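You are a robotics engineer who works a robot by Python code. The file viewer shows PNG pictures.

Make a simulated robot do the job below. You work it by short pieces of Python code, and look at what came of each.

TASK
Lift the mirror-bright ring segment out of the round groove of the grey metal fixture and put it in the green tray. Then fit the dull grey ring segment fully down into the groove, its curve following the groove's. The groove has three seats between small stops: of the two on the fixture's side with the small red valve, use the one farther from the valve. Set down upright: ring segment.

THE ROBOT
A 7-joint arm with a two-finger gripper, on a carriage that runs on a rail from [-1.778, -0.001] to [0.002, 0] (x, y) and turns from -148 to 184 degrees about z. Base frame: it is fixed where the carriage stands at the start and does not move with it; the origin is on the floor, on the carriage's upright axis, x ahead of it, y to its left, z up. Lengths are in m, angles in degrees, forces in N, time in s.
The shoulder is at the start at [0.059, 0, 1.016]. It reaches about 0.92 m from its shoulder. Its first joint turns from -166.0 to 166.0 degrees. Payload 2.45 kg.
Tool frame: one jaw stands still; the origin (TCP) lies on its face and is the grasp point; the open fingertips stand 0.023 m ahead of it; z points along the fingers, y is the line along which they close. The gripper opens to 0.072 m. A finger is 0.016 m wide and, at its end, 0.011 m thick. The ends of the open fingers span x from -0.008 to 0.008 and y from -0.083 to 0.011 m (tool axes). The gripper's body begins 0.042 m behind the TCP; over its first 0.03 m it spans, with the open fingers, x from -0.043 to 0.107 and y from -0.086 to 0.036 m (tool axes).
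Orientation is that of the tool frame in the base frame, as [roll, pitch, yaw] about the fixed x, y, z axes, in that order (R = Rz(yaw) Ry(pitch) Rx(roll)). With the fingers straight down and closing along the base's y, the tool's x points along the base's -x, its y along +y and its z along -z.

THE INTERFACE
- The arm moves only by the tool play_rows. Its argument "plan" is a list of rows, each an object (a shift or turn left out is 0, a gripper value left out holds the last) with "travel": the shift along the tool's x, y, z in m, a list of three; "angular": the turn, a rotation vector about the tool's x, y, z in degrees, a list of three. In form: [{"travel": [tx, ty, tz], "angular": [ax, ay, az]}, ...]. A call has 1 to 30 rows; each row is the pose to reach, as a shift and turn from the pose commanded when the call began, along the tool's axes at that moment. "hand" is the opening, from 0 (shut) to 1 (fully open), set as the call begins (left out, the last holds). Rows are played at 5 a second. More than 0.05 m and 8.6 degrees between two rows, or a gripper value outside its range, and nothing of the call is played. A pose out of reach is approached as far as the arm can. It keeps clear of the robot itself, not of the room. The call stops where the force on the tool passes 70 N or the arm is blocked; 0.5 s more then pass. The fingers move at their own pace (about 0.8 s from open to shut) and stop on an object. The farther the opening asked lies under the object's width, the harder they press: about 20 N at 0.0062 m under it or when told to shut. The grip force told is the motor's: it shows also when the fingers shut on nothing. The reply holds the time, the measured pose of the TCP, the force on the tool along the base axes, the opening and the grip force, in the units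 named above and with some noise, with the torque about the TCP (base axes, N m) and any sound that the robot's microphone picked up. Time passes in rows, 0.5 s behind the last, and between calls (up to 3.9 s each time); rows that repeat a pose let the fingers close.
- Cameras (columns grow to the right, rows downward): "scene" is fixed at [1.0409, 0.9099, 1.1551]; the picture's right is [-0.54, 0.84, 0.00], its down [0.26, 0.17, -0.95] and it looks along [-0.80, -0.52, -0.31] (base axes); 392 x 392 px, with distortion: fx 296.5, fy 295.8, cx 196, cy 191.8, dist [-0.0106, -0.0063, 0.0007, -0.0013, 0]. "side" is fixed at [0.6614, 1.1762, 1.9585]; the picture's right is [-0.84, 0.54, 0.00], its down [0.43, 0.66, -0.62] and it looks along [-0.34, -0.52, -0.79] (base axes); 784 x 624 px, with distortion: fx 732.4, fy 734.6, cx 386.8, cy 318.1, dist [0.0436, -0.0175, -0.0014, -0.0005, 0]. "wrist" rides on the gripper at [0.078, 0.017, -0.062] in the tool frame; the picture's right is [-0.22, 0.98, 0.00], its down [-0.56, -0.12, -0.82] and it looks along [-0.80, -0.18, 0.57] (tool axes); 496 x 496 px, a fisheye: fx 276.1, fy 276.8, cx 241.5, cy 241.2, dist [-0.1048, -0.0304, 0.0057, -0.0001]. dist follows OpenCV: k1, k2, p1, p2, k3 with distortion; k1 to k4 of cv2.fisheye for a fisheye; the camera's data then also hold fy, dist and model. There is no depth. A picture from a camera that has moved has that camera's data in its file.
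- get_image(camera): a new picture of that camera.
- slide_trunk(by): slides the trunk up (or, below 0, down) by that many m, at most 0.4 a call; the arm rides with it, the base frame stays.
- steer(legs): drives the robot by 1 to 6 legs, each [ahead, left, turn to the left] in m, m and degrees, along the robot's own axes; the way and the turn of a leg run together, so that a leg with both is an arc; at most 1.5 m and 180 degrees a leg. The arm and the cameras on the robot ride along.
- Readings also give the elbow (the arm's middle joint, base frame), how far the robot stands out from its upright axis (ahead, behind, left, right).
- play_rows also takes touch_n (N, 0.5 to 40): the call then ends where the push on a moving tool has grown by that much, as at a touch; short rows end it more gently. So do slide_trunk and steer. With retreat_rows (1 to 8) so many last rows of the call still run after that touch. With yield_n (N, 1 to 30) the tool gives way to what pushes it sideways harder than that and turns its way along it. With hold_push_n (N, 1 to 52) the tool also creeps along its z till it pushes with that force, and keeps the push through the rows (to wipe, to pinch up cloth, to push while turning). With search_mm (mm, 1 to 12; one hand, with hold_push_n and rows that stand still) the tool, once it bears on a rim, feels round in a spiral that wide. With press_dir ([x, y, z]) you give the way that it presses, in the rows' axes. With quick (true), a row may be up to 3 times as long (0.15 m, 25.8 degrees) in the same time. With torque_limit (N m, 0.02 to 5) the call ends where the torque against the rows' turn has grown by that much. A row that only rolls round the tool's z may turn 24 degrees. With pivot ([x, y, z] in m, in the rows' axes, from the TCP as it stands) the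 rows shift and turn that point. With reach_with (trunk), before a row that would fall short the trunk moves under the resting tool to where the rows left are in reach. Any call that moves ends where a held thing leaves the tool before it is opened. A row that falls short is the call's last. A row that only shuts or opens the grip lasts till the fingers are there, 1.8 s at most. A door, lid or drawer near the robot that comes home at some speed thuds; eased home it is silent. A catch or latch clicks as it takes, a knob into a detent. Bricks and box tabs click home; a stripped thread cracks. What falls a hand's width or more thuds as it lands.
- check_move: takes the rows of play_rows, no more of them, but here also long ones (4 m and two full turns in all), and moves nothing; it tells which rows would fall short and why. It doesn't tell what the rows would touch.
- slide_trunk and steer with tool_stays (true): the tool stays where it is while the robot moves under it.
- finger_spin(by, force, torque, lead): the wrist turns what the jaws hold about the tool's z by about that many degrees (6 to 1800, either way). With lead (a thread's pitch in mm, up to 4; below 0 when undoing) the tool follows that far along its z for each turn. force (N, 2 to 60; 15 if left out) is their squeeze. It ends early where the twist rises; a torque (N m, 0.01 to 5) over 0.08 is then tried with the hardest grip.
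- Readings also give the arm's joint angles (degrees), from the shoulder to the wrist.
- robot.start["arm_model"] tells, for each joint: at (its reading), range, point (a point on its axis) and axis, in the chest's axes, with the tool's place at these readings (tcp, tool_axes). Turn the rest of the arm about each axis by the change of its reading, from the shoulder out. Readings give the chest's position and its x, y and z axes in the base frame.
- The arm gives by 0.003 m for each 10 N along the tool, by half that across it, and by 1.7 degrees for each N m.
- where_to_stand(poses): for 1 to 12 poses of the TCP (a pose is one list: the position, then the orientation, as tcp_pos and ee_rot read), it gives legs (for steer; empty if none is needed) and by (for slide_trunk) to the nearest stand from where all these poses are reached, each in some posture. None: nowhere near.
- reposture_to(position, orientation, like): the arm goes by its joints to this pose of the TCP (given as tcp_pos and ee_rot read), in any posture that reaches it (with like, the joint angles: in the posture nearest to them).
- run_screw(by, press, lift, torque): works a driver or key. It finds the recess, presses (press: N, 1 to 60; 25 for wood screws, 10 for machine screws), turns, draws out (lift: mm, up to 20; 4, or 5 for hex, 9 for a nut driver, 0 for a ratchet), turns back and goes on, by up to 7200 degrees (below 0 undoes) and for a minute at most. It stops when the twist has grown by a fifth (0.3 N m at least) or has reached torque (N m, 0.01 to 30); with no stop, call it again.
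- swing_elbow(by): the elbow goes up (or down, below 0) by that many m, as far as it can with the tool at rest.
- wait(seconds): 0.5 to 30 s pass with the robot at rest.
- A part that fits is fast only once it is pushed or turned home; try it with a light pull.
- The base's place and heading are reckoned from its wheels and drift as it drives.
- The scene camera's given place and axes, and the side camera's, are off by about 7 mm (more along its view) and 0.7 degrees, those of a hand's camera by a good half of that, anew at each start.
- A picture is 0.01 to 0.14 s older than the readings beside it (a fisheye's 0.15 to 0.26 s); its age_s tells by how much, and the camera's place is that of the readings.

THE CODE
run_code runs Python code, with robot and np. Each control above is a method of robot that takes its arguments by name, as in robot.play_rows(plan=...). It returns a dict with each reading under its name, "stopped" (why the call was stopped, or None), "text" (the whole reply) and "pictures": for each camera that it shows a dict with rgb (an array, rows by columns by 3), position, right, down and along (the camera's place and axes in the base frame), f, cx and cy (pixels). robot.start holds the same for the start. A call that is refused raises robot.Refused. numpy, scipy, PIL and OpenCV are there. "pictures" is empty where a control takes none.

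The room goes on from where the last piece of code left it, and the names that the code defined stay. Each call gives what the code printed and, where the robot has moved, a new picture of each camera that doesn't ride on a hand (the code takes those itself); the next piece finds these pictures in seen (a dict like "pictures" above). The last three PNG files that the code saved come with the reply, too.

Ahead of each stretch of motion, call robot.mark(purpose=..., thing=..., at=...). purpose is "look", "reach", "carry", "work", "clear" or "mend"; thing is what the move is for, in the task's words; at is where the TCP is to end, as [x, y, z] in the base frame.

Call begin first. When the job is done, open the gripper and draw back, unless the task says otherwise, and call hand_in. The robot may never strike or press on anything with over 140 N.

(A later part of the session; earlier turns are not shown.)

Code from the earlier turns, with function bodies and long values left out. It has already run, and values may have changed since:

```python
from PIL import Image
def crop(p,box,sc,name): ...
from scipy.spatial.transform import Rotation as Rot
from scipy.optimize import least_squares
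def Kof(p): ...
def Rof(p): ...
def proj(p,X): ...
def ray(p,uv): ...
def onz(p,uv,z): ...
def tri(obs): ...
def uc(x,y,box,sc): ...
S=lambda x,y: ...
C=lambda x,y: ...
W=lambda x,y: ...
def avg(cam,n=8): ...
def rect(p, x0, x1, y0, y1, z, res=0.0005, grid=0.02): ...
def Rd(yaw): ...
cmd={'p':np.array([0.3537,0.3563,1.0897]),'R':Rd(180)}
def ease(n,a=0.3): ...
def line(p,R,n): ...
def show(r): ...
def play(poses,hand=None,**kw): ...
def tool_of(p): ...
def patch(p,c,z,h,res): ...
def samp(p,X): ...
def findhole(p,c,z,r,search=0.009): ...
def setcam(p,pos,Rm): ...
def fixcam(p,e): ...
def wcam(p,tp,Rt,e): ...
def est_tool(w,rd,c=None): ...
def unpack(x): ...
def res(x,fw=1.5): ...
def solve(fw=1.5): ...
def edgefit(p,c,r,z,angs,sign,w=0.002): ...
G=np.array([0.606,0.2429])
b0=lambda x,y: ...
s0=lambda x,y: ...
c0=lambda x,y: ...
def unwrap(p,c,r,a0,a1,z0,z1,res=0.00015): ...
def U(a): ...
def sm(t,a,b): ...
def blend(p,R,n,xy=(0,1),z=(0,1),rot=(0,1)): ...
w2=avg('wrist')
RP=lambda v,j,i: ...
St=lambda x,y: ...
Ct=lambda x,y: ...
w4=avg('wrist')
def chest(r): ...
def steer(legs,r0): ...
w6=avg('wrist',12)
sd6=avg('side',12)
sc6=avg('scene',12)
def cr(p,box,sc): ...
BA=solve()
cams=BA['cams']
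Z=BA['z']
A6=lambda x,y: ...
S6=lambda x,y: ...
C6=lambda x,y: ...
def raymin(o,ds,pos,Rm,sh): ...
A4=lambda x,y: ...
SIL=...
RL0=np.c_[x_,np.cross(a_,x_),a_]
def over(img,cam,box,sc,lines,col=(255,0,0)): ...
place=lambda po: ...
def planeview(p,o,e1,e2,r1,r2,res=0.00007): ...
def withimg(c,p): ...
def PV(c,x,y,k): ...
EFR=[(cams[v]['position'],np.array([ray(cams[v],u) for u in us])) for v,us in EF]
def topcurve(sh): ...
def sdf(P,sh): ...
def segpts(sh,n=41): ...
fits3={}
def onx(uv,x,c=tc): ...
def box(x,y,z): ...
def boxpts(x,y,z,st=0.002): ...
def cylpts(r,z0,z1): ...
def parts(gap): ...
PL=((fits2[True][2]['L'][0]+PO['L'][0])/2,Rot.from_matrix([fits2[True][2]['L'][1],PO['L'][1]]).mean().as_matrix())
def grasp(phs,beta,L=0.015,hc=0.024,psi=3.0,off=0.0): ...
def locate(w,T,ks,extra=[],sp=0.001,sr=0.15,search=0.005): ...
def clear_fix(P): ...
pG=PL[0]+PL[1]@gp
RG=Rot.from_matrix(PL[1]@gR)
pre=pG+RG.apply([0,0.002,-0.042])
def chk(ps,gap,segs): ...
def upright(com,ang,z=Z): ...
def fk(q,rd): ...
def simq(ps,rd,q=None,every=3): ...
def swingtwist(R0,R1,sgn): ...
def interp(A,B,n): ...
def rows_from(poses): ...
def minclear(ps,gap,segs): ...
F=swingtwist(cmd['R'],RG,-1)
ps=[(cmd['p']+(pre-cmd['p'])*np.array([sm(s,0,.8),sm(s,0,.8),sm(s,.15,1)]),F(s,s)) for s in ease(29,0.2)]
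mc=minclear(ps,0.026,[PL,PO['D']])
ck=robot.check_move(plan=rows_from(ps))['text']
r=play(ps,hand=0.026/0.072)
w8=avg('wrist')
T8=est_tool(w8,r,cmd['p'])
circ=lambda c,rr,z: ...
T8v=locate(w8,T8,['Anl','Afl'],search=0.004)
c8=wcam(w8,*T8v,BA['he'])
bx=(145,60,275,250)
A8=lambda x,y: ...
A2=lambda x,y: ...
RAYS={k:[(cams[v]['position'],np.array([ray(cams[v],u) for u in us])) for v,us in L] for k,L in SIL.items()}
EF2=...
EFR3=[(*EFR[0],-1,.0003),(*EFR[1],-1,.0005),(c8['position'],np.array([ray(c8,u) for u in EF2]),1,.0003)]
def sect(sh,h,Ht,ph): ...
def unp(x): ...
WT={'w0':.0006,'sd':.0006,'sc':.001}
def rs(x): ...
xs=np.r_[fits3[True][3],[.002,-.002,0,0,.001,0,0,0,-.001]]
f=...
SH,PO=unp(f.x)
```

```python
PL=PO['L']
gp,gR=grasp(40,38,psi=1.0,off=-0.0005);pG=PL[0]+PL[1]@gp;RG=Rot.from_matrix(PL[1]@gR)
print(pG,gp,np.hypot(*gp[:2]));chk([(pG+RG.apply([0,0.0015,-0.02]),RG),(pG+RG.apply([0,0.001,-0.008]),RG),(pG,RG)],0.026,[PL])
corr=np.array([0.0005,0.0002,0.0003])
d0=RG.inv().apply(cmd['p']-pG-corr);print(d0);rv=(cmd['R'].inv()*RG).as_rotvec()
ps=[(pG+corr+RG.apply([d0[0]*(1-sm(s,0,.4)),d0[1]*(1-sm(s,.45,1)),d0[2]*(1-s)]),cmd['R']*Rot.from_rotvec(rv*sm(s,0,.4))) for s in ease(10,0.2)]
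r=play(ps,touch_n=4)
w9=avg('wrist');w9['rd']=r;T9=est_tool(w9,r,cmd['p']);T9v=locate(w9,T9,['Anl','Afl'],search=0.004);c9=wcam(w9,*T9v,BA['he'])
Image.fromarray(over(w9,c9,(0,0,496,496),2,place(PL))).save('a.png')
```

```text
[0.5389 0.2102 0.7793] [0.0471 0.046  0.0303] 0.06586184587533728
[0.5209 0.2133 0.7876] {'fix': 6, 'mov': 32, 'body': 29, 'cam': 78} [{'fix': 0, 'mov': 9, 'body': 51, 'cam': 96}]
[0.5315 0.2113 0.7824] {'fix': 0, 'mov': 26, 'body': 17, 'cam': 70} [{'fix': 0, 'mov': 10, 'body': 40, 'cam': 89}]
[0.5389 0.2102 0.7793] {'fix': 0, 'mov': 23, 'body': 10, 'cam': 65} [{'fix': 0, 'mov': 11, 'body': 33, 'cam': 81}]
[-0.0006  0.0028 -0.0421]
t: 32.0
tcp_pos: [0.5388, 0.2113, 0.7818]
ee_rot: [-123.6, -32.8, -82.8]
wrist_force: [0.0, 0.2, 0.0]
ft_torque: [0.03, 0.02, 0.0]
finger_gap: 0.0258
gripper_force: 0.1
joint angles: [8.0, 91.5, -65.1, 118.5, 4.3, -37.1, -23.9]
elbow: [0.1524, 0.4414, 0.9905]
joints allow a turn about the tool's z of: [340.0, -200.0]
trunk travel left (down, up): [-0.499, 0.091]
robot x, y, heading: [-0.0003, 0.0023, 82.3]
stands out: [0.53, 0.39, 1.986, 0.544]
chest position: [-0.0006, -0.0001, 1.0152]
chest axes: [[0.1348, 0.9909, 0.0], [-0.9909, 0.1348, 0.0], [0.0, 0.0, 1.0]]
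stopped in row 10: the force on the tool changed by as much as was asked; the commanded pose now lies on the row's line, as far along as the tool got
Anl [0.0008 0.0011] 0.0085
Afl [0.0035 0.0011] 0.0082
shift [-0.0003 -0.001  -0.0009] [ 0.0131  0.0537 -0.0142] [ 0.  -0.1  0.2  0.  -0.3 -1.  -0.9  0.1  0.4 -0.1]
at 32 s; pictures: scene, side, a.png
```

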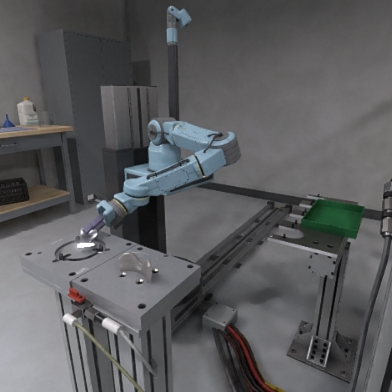

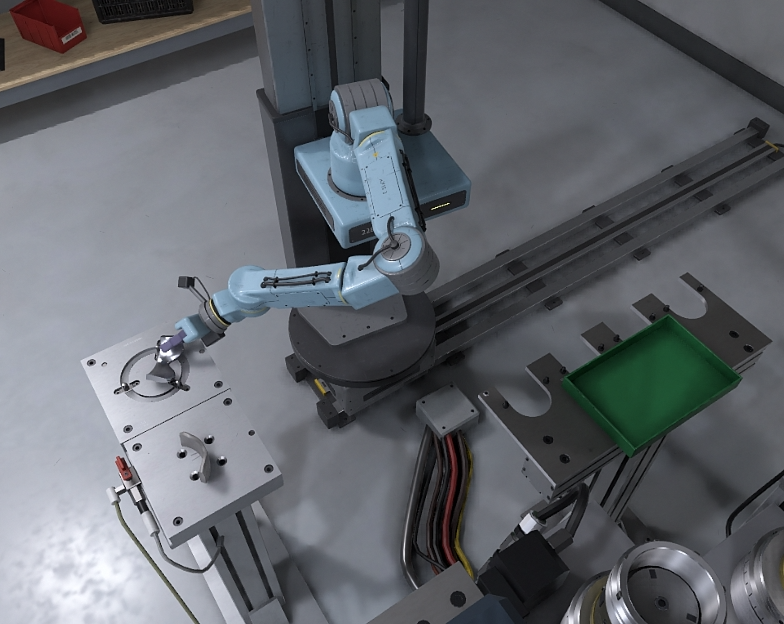

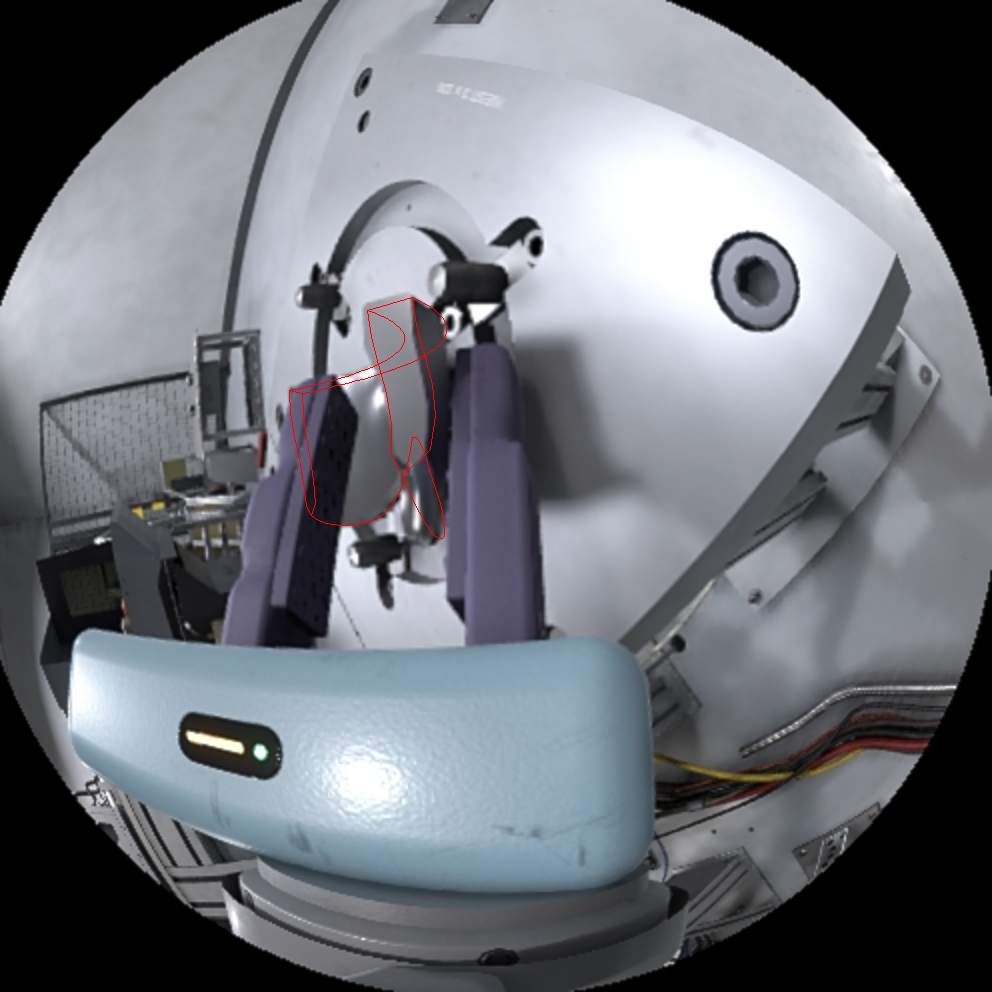

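```python
cmd['p']=(T9[0]+T9v[0])/2;cmd['R']=RG;print(cmd['p'])
r=play([(cmd['p']+[0,0,0.0003*i],RG) for i in range(5)],hand=0.0)
w10=avg('wrist',4)
if 0.009<r['finger_gap']<0.017 and r['stopped'] is None:
    r=play(blend(cmd['p']+[0,0,0.02],RG,5))
w11=avg('wrist');w11['rd']=r;T11=est_tool(w11,r,cmd['p'])
bx2=(125,110,285,310)
Image.fromarray(np.hstack([over(w,c9,bx2,3,place(PL)) for w in(w9,w10,w11)])).save('a.png')
```

```text
[0.5388 0.2108 0.7811]
t: 33.4
tcp_pos: [0.5396, 0.2108, 0.7838]
ee_rot: [-123.0, -32.4, -83.1]
wrist_force: [2.7, 1.0, 4.5]
ft_torque: [0.22, -0.21, -0.08]
finger_gap: 0.0132
gripper_force: 20.0
joint angles: [7.9, 91.5, -65.3, 118.6, 4.9, -37.4, -23.6]
elbow: [0.1486, 0.4395, 0.9903]
joints allow a turn about the tool's z of: [340.0, -200.0]
trunk travel left (down, up): [-0.499, 0.091]
robot x, y, heading: [-0.0003, 0.0023, 82.3]
stands out: [0.53, 0.39, 1.986, 0.538]
chest position: [-0.0007, -0.0001, 1.0152]
chest axes: [[0.1348, 0.9909, 0.0], [-0.9909, 0.1348, -0.0001], [-0.0001, 0.0, 1.0]]
t: 34.6
tcp_pos: [0.5382, 0.2103, 0.802]
ee_rot: [-123.9, -33.1, -82.7]
wrist_force: [0.8, -0.6, -3.3]
ft_torque: [-0.06, 0.09, 0.0]
finger_gap: 0.0121
gripper_force: 20.1
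joint angles: [7.9, 88.6, -66.1, 120.0, 2.0, -37.3, -24.6]
elbow: [0.152, 0.4411, 1.0113]
joints allow a turn about the tool's z of: [340.0, -200.0]
trunk travel left (down, up): [-0.499, 0.091]
robot x, y, heading: [-0.0004, 0.0023, 82.3]
stands out: [0.532, 0.39, 1.986, 0.537]
chest position: [-0.0005, 0.0, 1.0152]
chest axes: [[0.1348, 0.9909, -0.0001], [-0.9909, 0.1348, 0.0001], [0.0001, 0.0001, 1.0]]
at 35 s; pictures: scene, side, a.png
```

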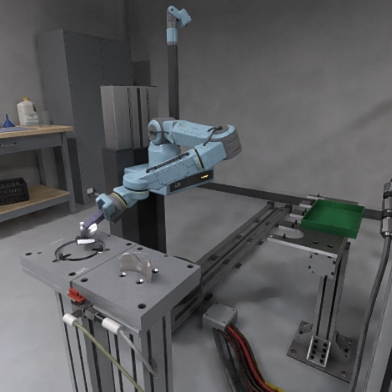

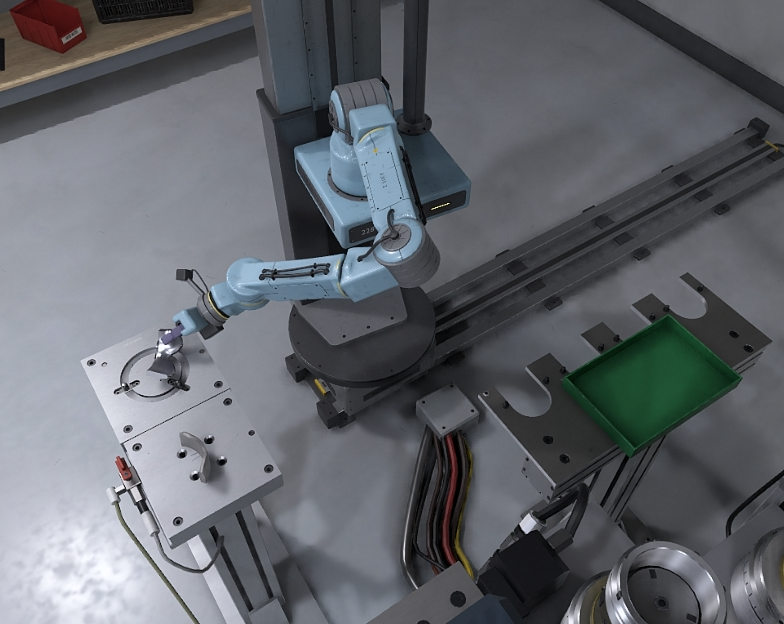

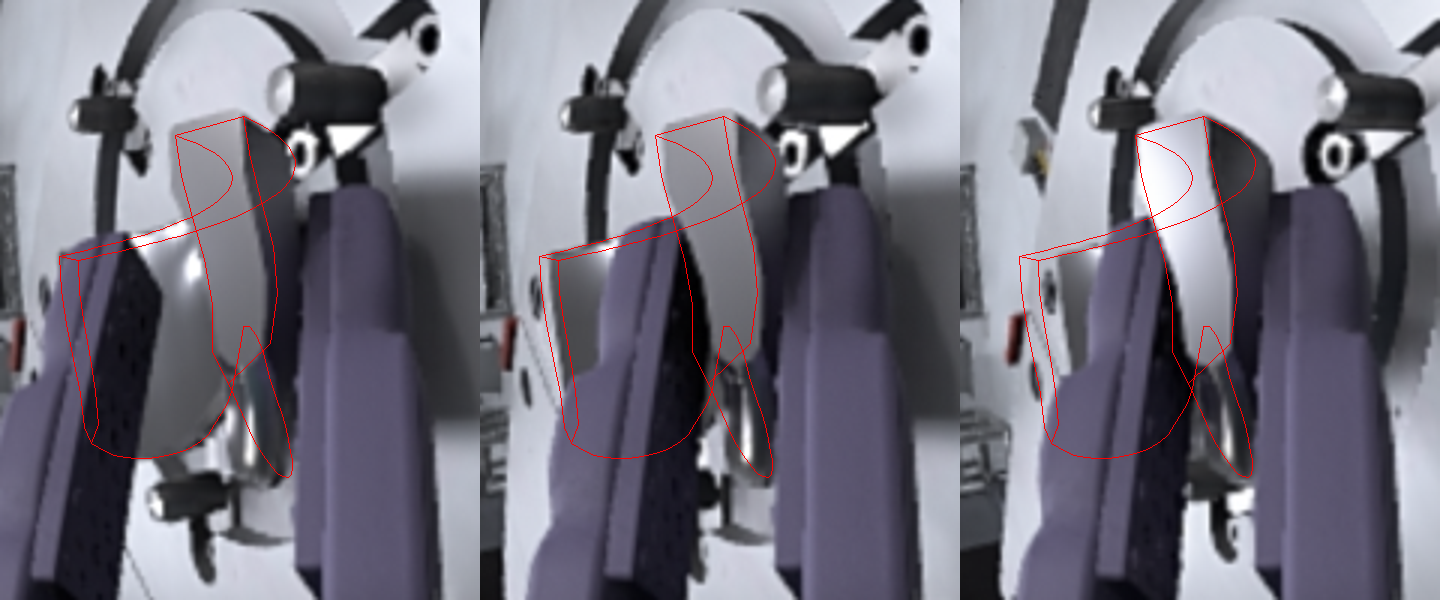

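```python
sd11=avg('side',12);sc11=avg('scene',12)
T11v=locate(w11,T11,['Anl','Afl'],search=0.004);c11=wcam(w11,*T11v,BA['he'])
inh=(T9v[1].T@(PL[0]-T9v[0]),T9v[1].T@PL[1]);P11=(T11v[0]+T11v[1]@inh[0],T11v[1]@inh[1])
Image.fromarray(np.hstack([over(w9,c9,(140,135,245,285),7,place(PL)),over(w11,c11,(140,135,245,285),7,place(P11))])).save('a.png')
Image.fromarray(np.hstack([over(sd6,cams['sd'],(135,320,195,390),12,place(PL)),over(sd11,cams['sd'],(135,320,195,390),12,place(P11))])).save('b.png')
Image.fromarray(np.hstack([over(sc6,cams['sc'],(62,210,112,260),14,place(PL)),over(sc11,cams['sc'],(62,210,112,260),14,place(P11))])).save('c.png')
```

```text
Anl [0.0023 0.0014] 0.0086
Afl [0.0073 0.0013] 0.0085
shift [-0.0015 -0.0012 -0.002 ] [ 0.0278  0.1247 -0.0055] [ 0.2 -0.1  0.4  0.2 -1.5 -1.2 -2.   0.2  0.8 -0. ]
at 35 s; pictures: a.png, b.png, c.png
```

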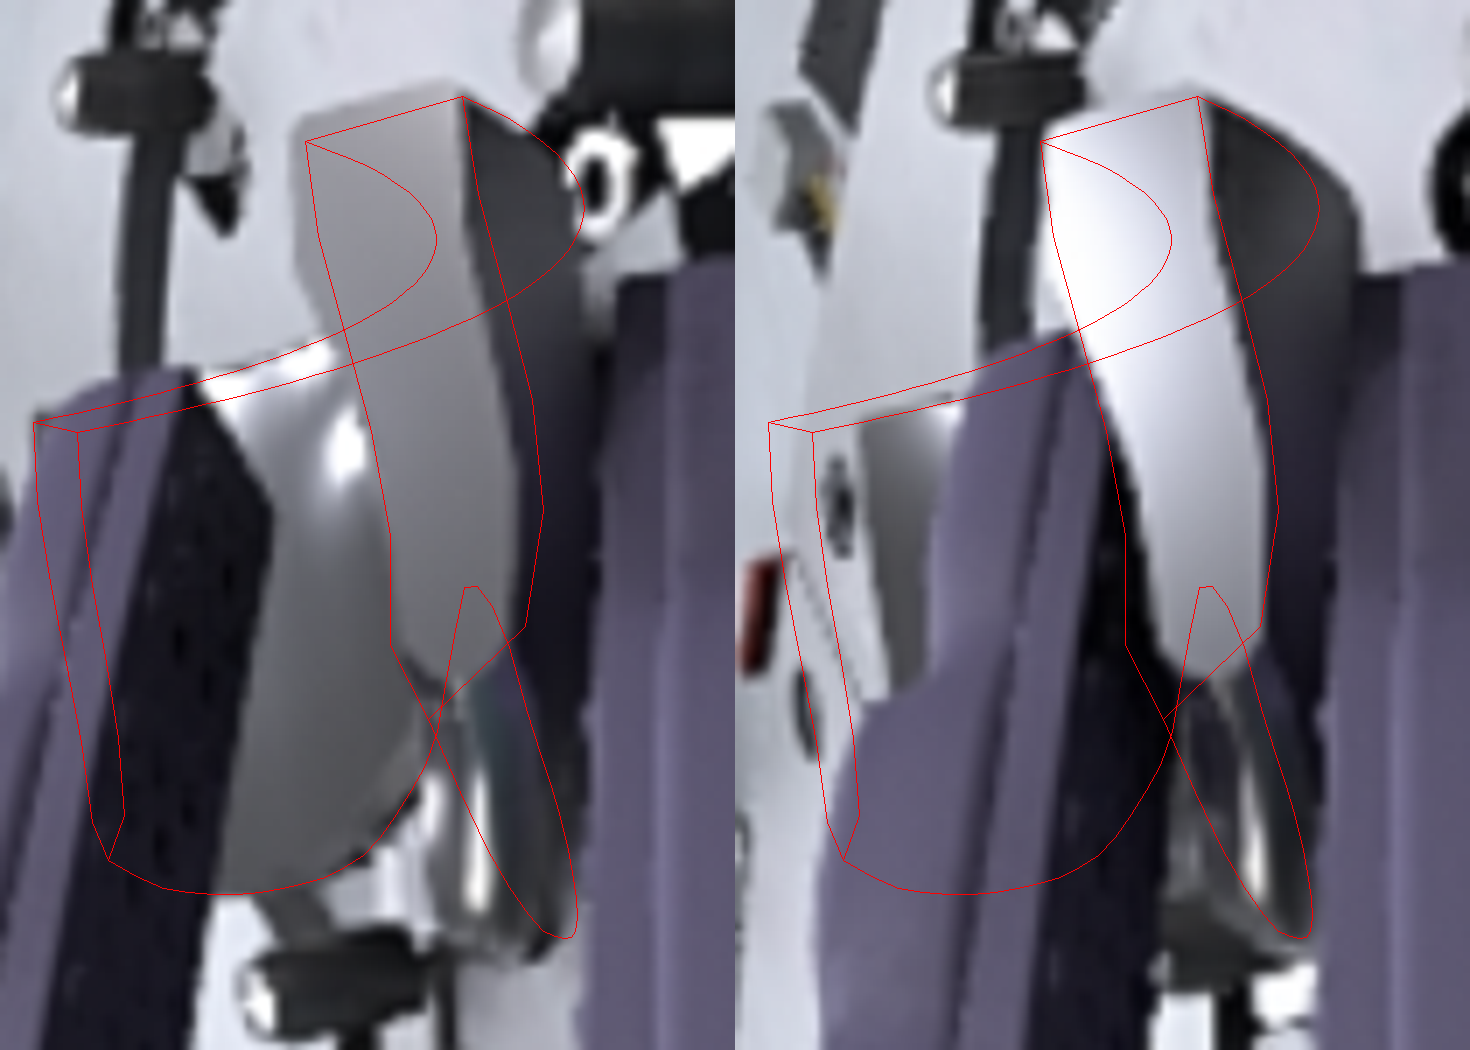

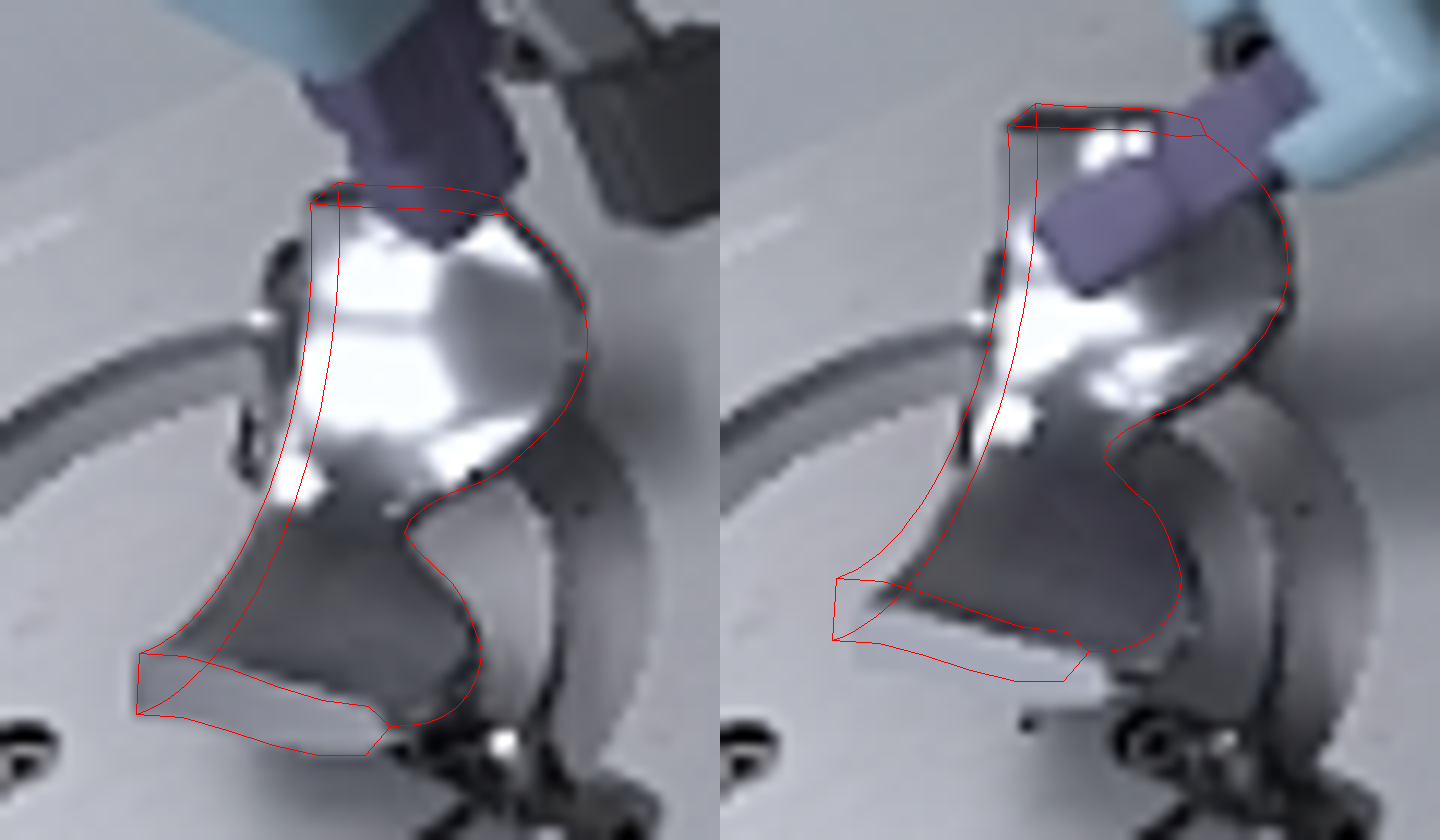

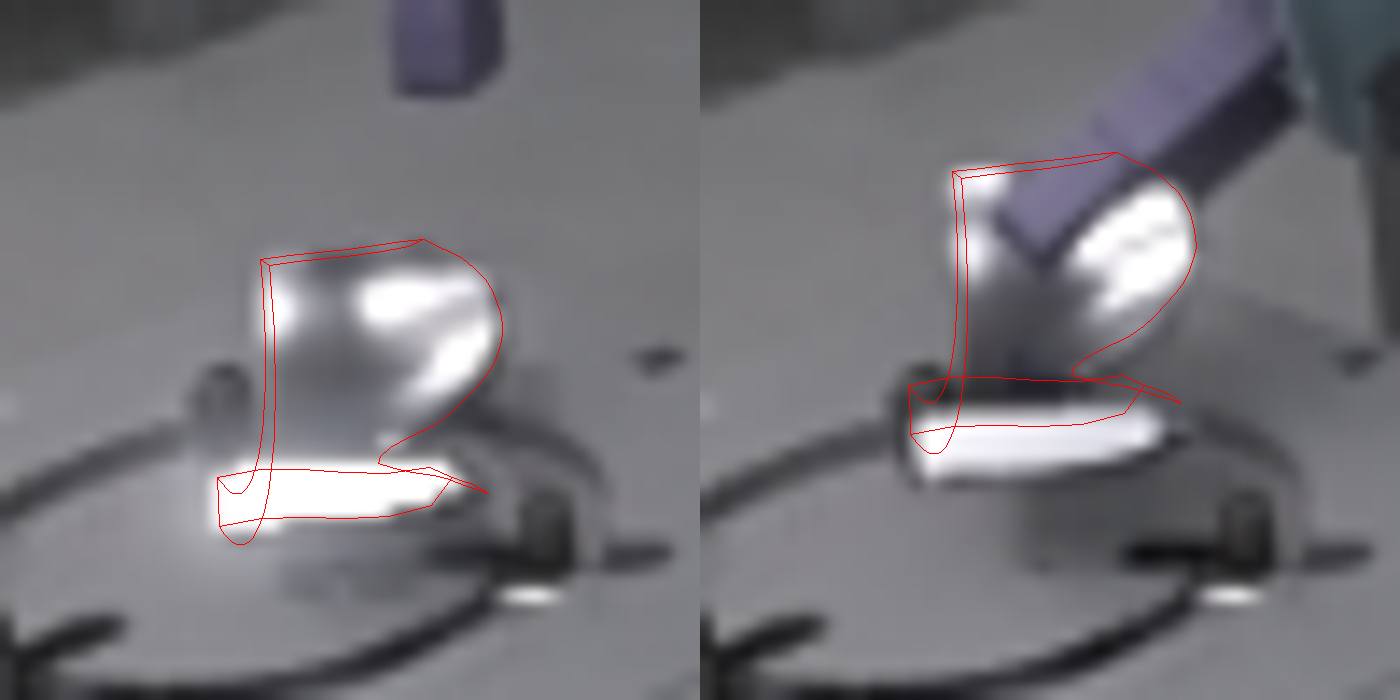

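```python
Ls=segpts(SH);FE={'E1i':Ls[0][0],'E2i':Ls[0][-1],'E1o':Ls[1][0],'E2o':Ls[1][-1],'E1t':Ls[2][0],'E2t':Ls[2][-1],'E1c':Ls[3].mean(0),'N':Ls[2][20]}
def dfit(P,D):
    piv=P[0]+P[1]@gp
    def mk(x): R=Rot.from_rotvec(x[3:]).as_matrix();return piv+R@(P[0]-piv)+x[:3],R@P[1]
    def rr(x):
        Q=mk(x);return np.r_[np.concatenate([(proj(c,Q[0]+Q[1]@FE[k])[0]-proj(c,P[0]+P[1]@FE[k])[0]-np.array(d)/sc)/0.5 for c,k,d,sc in D]),x[:3]/0.002]
    f=least_squares(rr,np.zeros(6),x_scale=0.001);print(f.x[:3],np.degrees(P[1].T@f.x[3:]),np.round(f.fun,1));return mk(f.x)
P11f=dfit(P11,[(c11,'E2o',(10,5),7),(c11,'E2i',(13,3),7),(c11,'E2t',(15,1),7),(c11,'E1i',(84,5),7),(cams['sd'],'E1i',(36,19),12),(cams['sd'],'E1t',(24,25),12),(cams['sd'],'E2i',(0,0),12),(cams['sc'],'E1c',(5,41),14),(cams['sc'],'E2i',(0,0),14)])
inh=(T11v[1].T@(P11f[0]-T11v[0]),T11v[1].T@P11f[1])
def tool_for(P,inh): R=P[1]@inh[1].T;return P[0]-R@inh[0],Rot.from_matrix(R)
def seg_for(p,R,inh): return p+R.apply(inh[0]),R.as_matrix()@inh[1]
VP=np.stack(np.meshgrid(np.arange(0.025,0.07,.001),np.arange(-.056,.056,.001),np.arange(0.0005,.05,.001)),-1).reshape(-1,3);dd=sdf(VP,SH);SP=VP[(dd<0)&(dd>-0.001)][::3];COM=VP[dd<0].mean(0);print(COM)
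Ps=seg_for(cmd['p'],cmd['R'],inh);PU=upright([0.595,0.338],105,Z+0.008)
c0_,c1_=Ps[0]+Ps[1]@COM,PU[0]+PU[1]@COM;rv=Rot.from_matrix(PU[1]@Ps[1].T).as_rotvec();print(c0_,c1_,np.degrees(np.linalg.norm(rv)))
ps=[];cl=[]
for t in np.arange(1,26)/25:
    s=sm(t,0,1);c=c0_+(c1_-c0_)*sm(t,0.1,1)+[0,0,0.018*sm(t,0,.3)*(1-sm(t,.65,1))];R=Rot.from_rotvec(rv*s).as_matrix()@Ps[1];P=(c-R@COM,R)
    ps.append(tool_for(P,inh));cl.append(clear_fix(SP@R.T+P[0]))
print(np.round(np.array(cl)*1000));mc=minclear(ps,0.012,[PO['D']]);print(mc);simq(ps,r,every=5);ck=robot.check_move(plan=rows_from(ps))['text'];print(ck)
assert min(cl)>0.004 and min(mc)>0.008 and 'every row' in ck
robot.mark(purpose='mend',thing='mirror-bright ring segment',at=list(ps[-1][0]-[0,0,0.008]))
r=play(ps)
w12=avg('wrist');w12['rd']=r;T12=est_tool(w12,r,cmd['p']);c12=wcam(w12,*T12,BA['he']);sd12=avg('side',12);sc12=avg('scene',12)
P12=seg_for(T12[0],Rot.from_matrix(T12[1]),inh)
Image.fromarray(np.hstack([over(w11,c11,(140,135,245,285),7,place(P11f)),over(w12,c12,(140,135,245,285),7,place(P12))])).save('a.png')
Image.fromarray(np.hstack([over(sd12,cams['sd'],(135,360,215,440),9,place(P12)),over(sc12,cams['sc'],(75,220,135,280),12,place(P12))])).save('b.png')
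crop(w12,(0,0,496,496),2,'c.png')
```

```text
[-0.0012 -0.001  -0.0004] [-0.5569  0.0089  5.0927] [-0.8 -1.1  0.8  0.6 -0.   0.5 -0.  -0.3 -1.8  1.   0.5 -0.5  0.6  0.6  1.4 -0.7  0.3  0.6 -0.6 -0.5 -0.2]
[ 0.0512 -0.0008  0.0196]
[0.5756 0.2367 0.7873] [0.595  0.338  0.7863] 95.63261388496619
[13. 16. 19. 22. 25. 28. 29. 28. 28. 27. 24. 21. 17. 13. 10. 10. 12. 12. 12. 13. 14. 13. 11.  9.  9.]
(np.float64(0.010775735112231349), np.float64(0.09110845479510954))
4 [ 12.  79. -62. 120.  -4. -35. -22.] [0.1727 0.4271 1.0766]
9 [ 23.  62. -48. 116. -16. -27. -15.] [0.2201 0.3647 1.1822]
14 [ 44.  51. -21. 111. -29. -18.  -2.] [0.2796 0.258  1.2449]
19 [ 64.  51.   4. 107. -37. -15.  10.] [0.3281 0.1695 1.2419]
24 [ 70.  54.  12. 105. -38. -16.  14.] [0.3486 0.1397 1.2238]
every row is in reach
t: 39.9
tcp_pos: [0.5516, 0.3189, 0.7964]
ee_rot: [-179.3, 37.8, -129.7]
wrist_force: [-0.8, 0.6, -4.0]
ft_torque: [-0.05, 0.12, 0.02]
finger_gap: 0.0121
gripper_force: 20.0
joint angles: [70.5, 54.1, 12.1, 105.0, -37.6, -16.9, 14.0]
elbow: [0.348, 0.1387, 1.2217]
joints allow a turn about the tool's z of: [290.0, -320.0]
trunk travel left (down, up): [-0.499, 0.091]
robot x, y, heading: [-0.0003, 0.0023, 82.3]
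stands out: [0.413, 0.39, 1.986, 0.566]
chest position: [-0.0004, -0.0001, 1.0152]
chest axes: [[0.1348, 0.9909, 0.0], [-0.9909, 0.1348, 0.0003], [0.0003, 0.0, 1.0]]
at 40 s; pictures: scene, side, a.png, b.png, c.png
```

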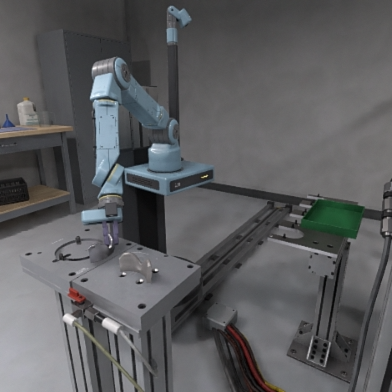

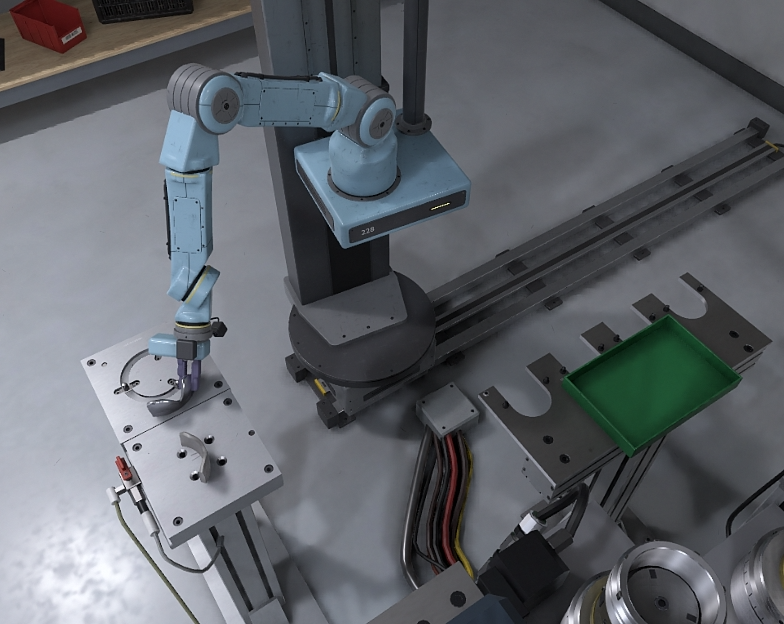

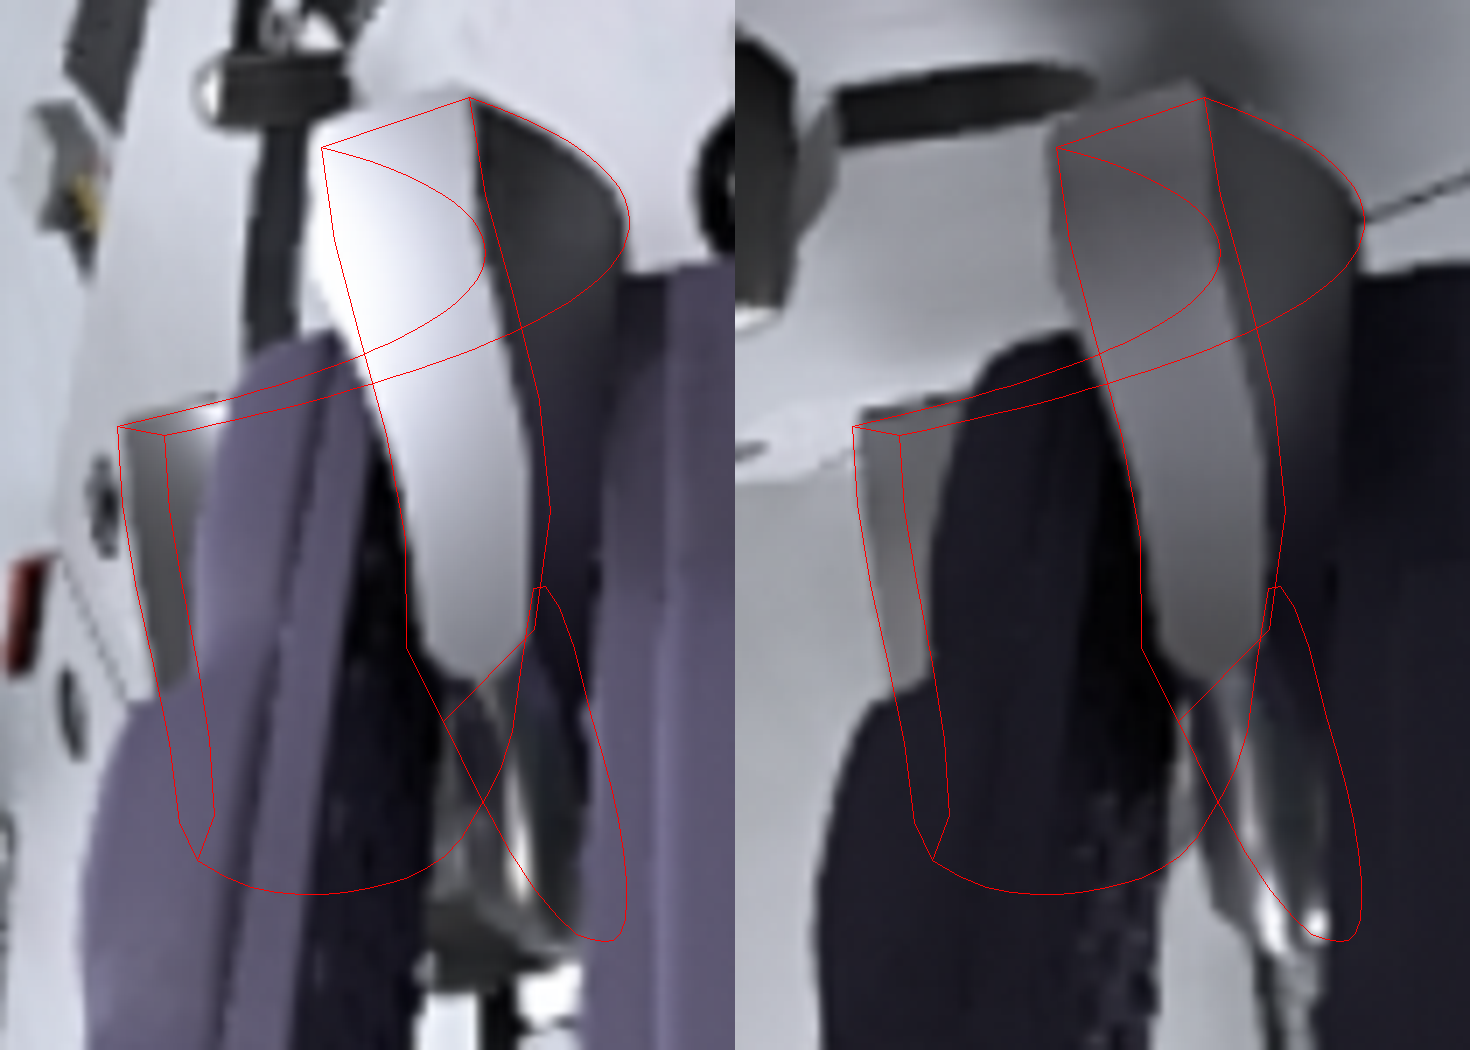

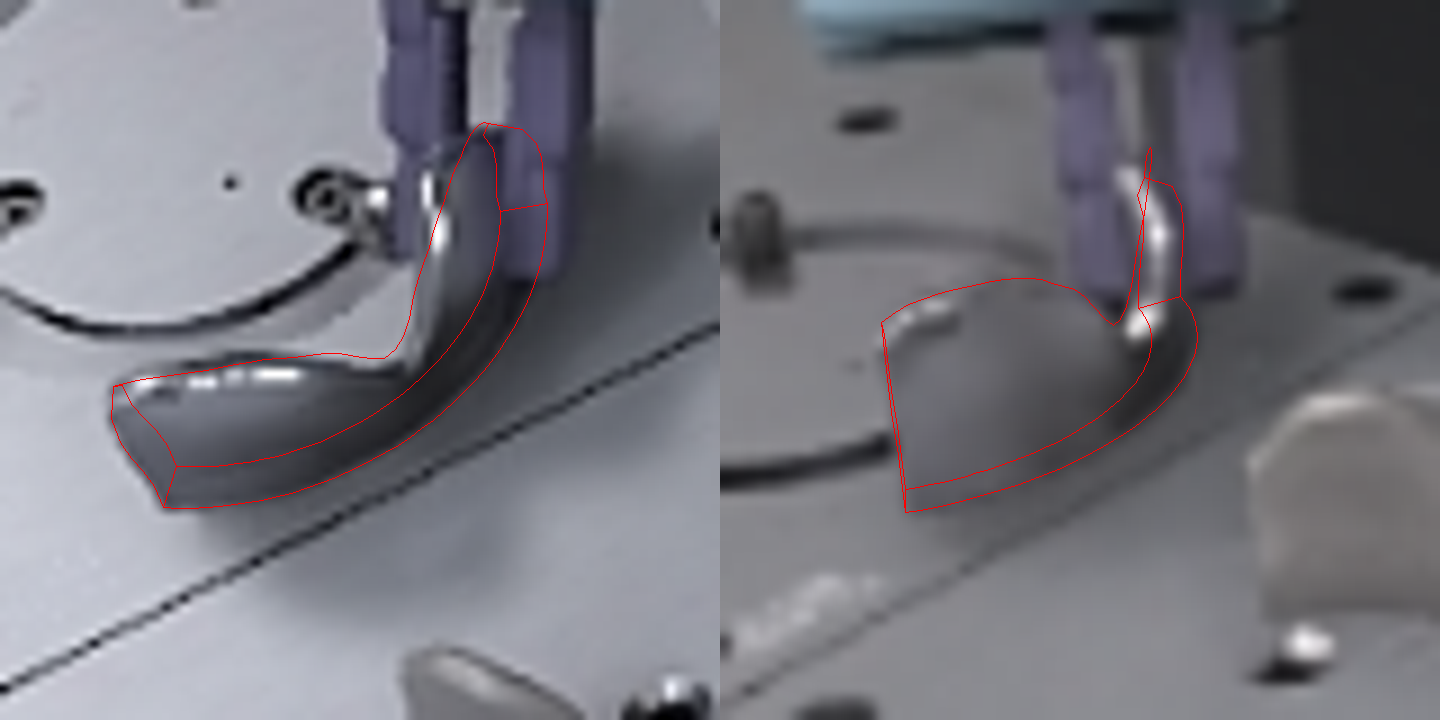

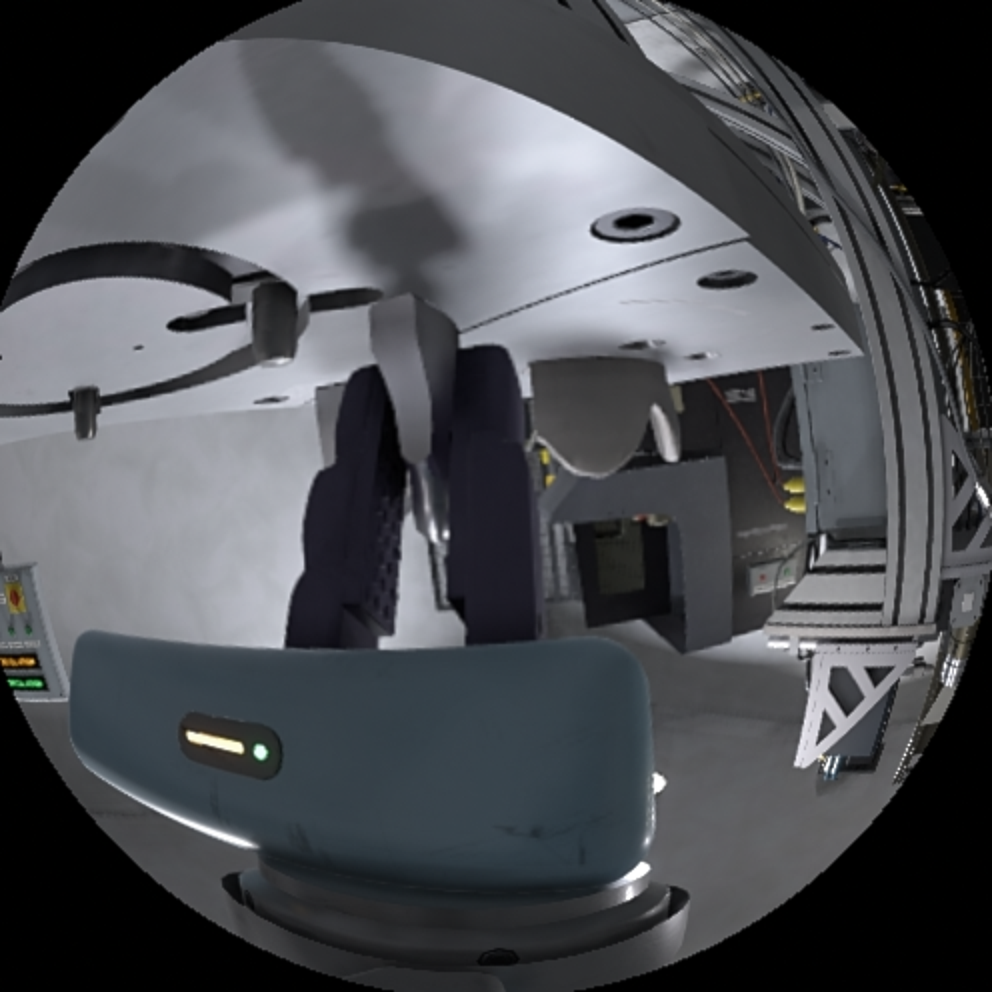

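```python
Rk=cmd['R'];pk=cmd['p'].copy()
r=play([(pk-[0,0,d],Rk) for d in(0.002,0.004,0.0055,0.007,0.008,0.009,0.010,0.011,0.012)],touch_n=3.5)
w13=avg('wrist');w13['rd']=r;T13=est_tool(w13,r);print(T13[0],pk)
cmd['R']=Rk;cmd['p']=np.r_[pk[:2],T13[0][2]]
crop(w13,(0,60,400,330),3,'a.png')
```

```text
t: 41.3
tcp_pos: [0.5519, 0.3195, 0.7915]
ee_rot: [-179.2, 37.7, -129.5]
wrist_force: [0.9, 1.2, -3.4]
ft_torque: [-0.04, 0.13, 0.03]
finger_gap: 0.0121
gripper_force: 19.5
joint angles: [70.0, 54.6, 11.6, 104.9, -37.0, -17.6, 13.8]
elbow: [0.3527, 0.1408, 1.2205]
joints allow a turn about the tool's z of: [290.0, -320.0]
trunk travel left (down, up): [-0.499, 0.091]
robot x, y, heading: [-0.0004, 0.0023, 82.3]
stands out: [0.414, 0.39, 1.986, 0.565]
chest position: [-0.0005, 0.0, 1.0152]
chest axes: [[0.1348, 0.9909, -0.0001], [-0.9909, 0.1348, 0.0001], [0.0002, 0.0001, 1.0]]
stopped in row 5: the force on the tool changed by as much as was asked; the commanded pose now lies on the row's line, as far along as the tool got
[0.5524 0.3193 0.792 ] [0.5523 0.3204 0.7971]
at 41 s; pictures: scene, side, a.png
```

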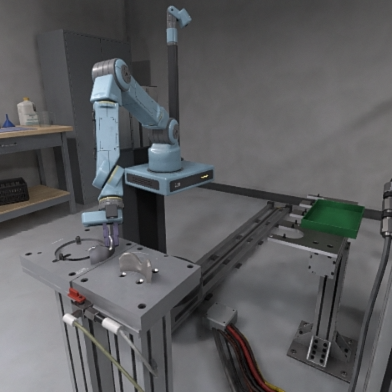

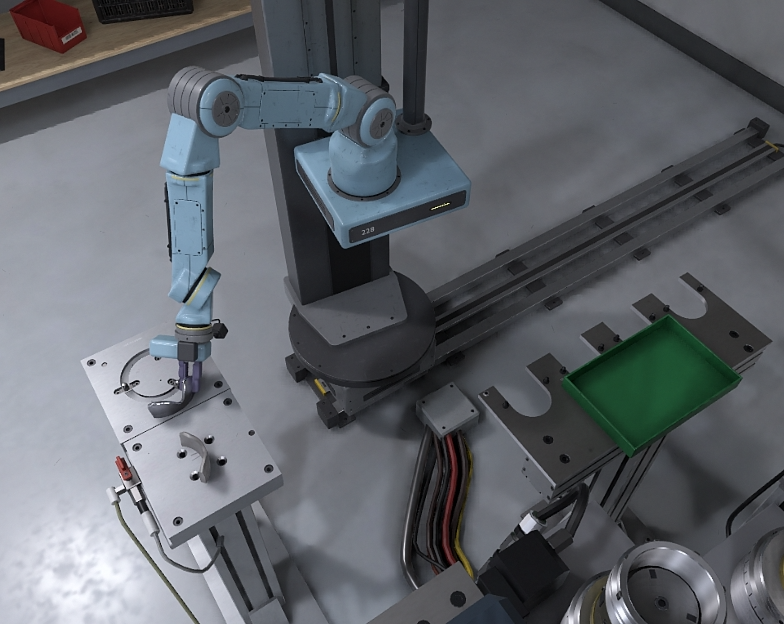

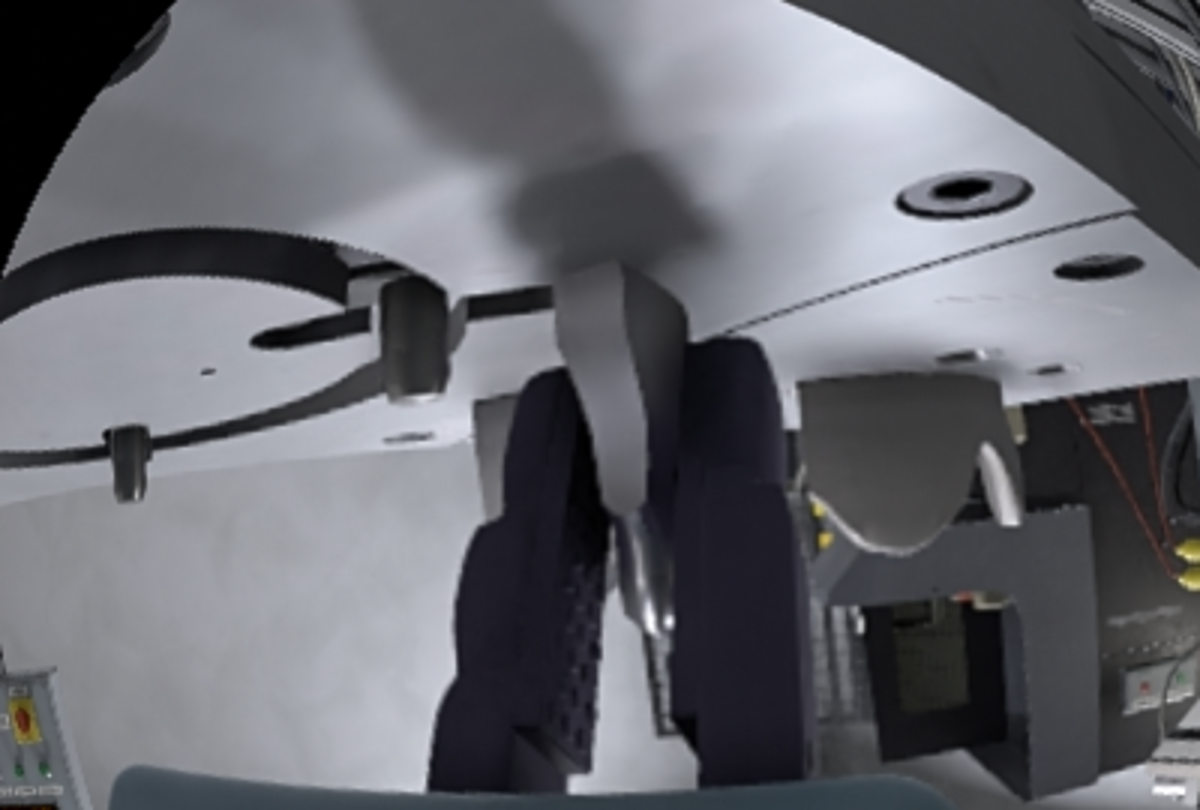

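```python
T13v=locate(w13,T13,['Anm','Bnm'],search=0.004);print(T13v[0])
Pq=seg_for(T13v[0],Rot.from_matrix(T13v[1]),inh);ang=np.degrees(np.arctan2(Pq[1][1,0],Pq[1][0,0]));PB=upright((Pq[0]+Pq[1]@COM)[:2],ang);print(Pq,ang)
g0=PB[1].T@(cmd['p']-[0,0,0.0015]-PB[0]);gR0=Rot.from_matrix(PB[1]).inv()*cmd['R']
PH=10
def glide(s):
    # s 0..1 from the end grip to the upright one, in the segment's frame
    a,R=grasp(35+(PH-35)*s,38*(1-s),L=0.015+0.003*s,psi=0,off=0.0);a0,R0=grasp(35,38,psi=0)
    dR=(gR0*Rot.from_matrix(R0).inv()).as_rotvec()
    return a+(g0-a0)*(1-s),Rot.from_rotvec(dR*(1-s))*Rot.from_matrix(R)
ps=[]
for s,off,up in [(0,0,0),(0,0,0),(0,.0005,0),(0,.003,.001)]+[(s,.004,0.002+0.005*np.sin(np.pi*min(1,s*1.0)**0.6)-0.002*s) for s in ease(11)]:
    a,R=glide(s);a=a+R.apply([0,off,0])+[0,0,up];ps.append((PB[0]+PB[1]@a,Rot.from_matrix(PB[1])*R))
chk(ps[2:],0.0205,[PB]);print(minclear(ps,0.0205,[PO['D']]));simq(ps,r,every=5);print(robot.check_move(plan=rows_from(ps))['text'])
for p in([-0.185,0.725],[-0.19,0.735],[-0.2,0.74]):
    print(p,robot.check_move(plan=rows_from([ps[-1],(ps[-1][0]+[0,0,.06],ps[-1][1]),([0.2,0.62,0.84],Rd(200)),([*p,0.76],Rd(195)),([*p,0.685],Rd(195)),([*p,0.86],Rd(195))]))['text'])
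```

```text
Anm [0.0027 0.0046] 0.0082
Bnm [0.0023 0.0054] 0.0085
shift [-0.0008 -0.0012 -0.0014] [ 0.1258 -0.0185  0.001 ] [-0.1 -0.9  0.   1.1 -0.8 -1.2 -1.4  0.8 -0.1  0. ]
[0.5516 0.3181 0.7906]
(array([0.6069, 0.2863, 0.7601]), array([[-0.2611, -0.9653, -0.001 ],
       [ 0.9653, -0.2611, -0.0055],
       [ 0.0051, -0.0024,  1.    ]])) 105.13603239591829
[0.5519 0.3207 0.7905] {'fix': 8, 'mov': 4, 'body': 51, 'cam': 20} [{'fix': -2, 'mov': 6, 'body': 33, 'cam': 78}]
[0.55   0.3223 0.7915] {'fix': 9, 'mov': 6, 'body': 52, 'cam': 22} [{'fix': 0, 'mov': 4, 'body': 34, 'cam': 78}]
[0.5499 0.3239 0.7942] {'fix': 12, 'mov': 8, 'body': 54, 'cam': 27} [{'fix': 1, 'mov': 3, 'body': 35, 'cam': 82}]
[0.5517 0.3263 0.7958] {'fix': 13, 'mov': 10, 'body': 55, 'cam': 33} [{'fix': 1, 'mov': 3, 'body': 35, 'cam': 80}]
[0.5543 0.3297 0.7965] {'fix': 13, 'mov': 11, 'body': 56, 'cam': 40} [{'fix': 1, 'mov': 3, 'body': 34, 'cam': 79}]
[0.5573 0.3333 0.7964] {'fix': 13, 'mov': 12, 'body': 57, 'cam': 47} [{'fix': 1, 'mov': 3, 'body': 32, 'cam': 78}]
[0.5605 0.3366 0.7955] {'fix': 12, 'mov': 12, 'body': 57, 'cam': 53} [{'fix': 1, 'mov': 3, 'body': 30, 'cam': 77}]
[0.5638 0.3397 0.7943] {'fix': 11, 'mov': 11, 'body': 57, 'cam': 59} [{'fix': 2, 'mov': 3, 'body': 29, 'cam': 76}]
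[0.5672 0.3426 0.7927] {'fix': 9, 'mov': 9, 'body': 57, 'cam': 64} [{'fix': 2, 'mov': 3, 'body': 27, 'cam': 74}]
[0.5707 0.3453 0.791 ] {'fix': 8, 'mov': 8, 'body': 57, 'cam': 69} [{'fix': 3, 'mov': 4, 'body': 26, 'cam': 73}]
[0.5739 0.3476 0.7893] {'fix': 7, 'mov': 7, 'body': 57, 'cam': 74} [{'fix': 3, 'mov': 3, 'body': 25, 'cam': 71}]
[0.5763 0.3491 0.7881] {'fix': 6, 'mov': 6, 'body': 57, 'cam': 77} [{'fix': 4, 'mov': 3, 'body': 24, 'cam': 71}]
[0.5771 0.3496 0.7877] {'fix': 6, 'mov': 6, 'body': 57, 'cam': 78} [{'fix': 4, 'mov': 3, 'body': 24, 'cam': 70}]
(np.float64(0.004474259952562532), np.float64(0.04810215006068579))
4 [ 69.  54.  11. 105. -37. -15.  14.] [0.3471 0.1469 1.2233]
9 [ 67.  57.  17.  90. -39.  24.  10.] [0.3521 0.1642 1.2065]
14 [ 65.  64.  18.  71. -37.  56.   1.] [0.3672 0.1869 1.159 ]
every row is in reach
[-0.185, 0.725] every row is in reach
[-0.19, 0.735] every row is in reach
[-0.2, 0.74] every row is in reach
at 41 s; pictures: scene, side
```

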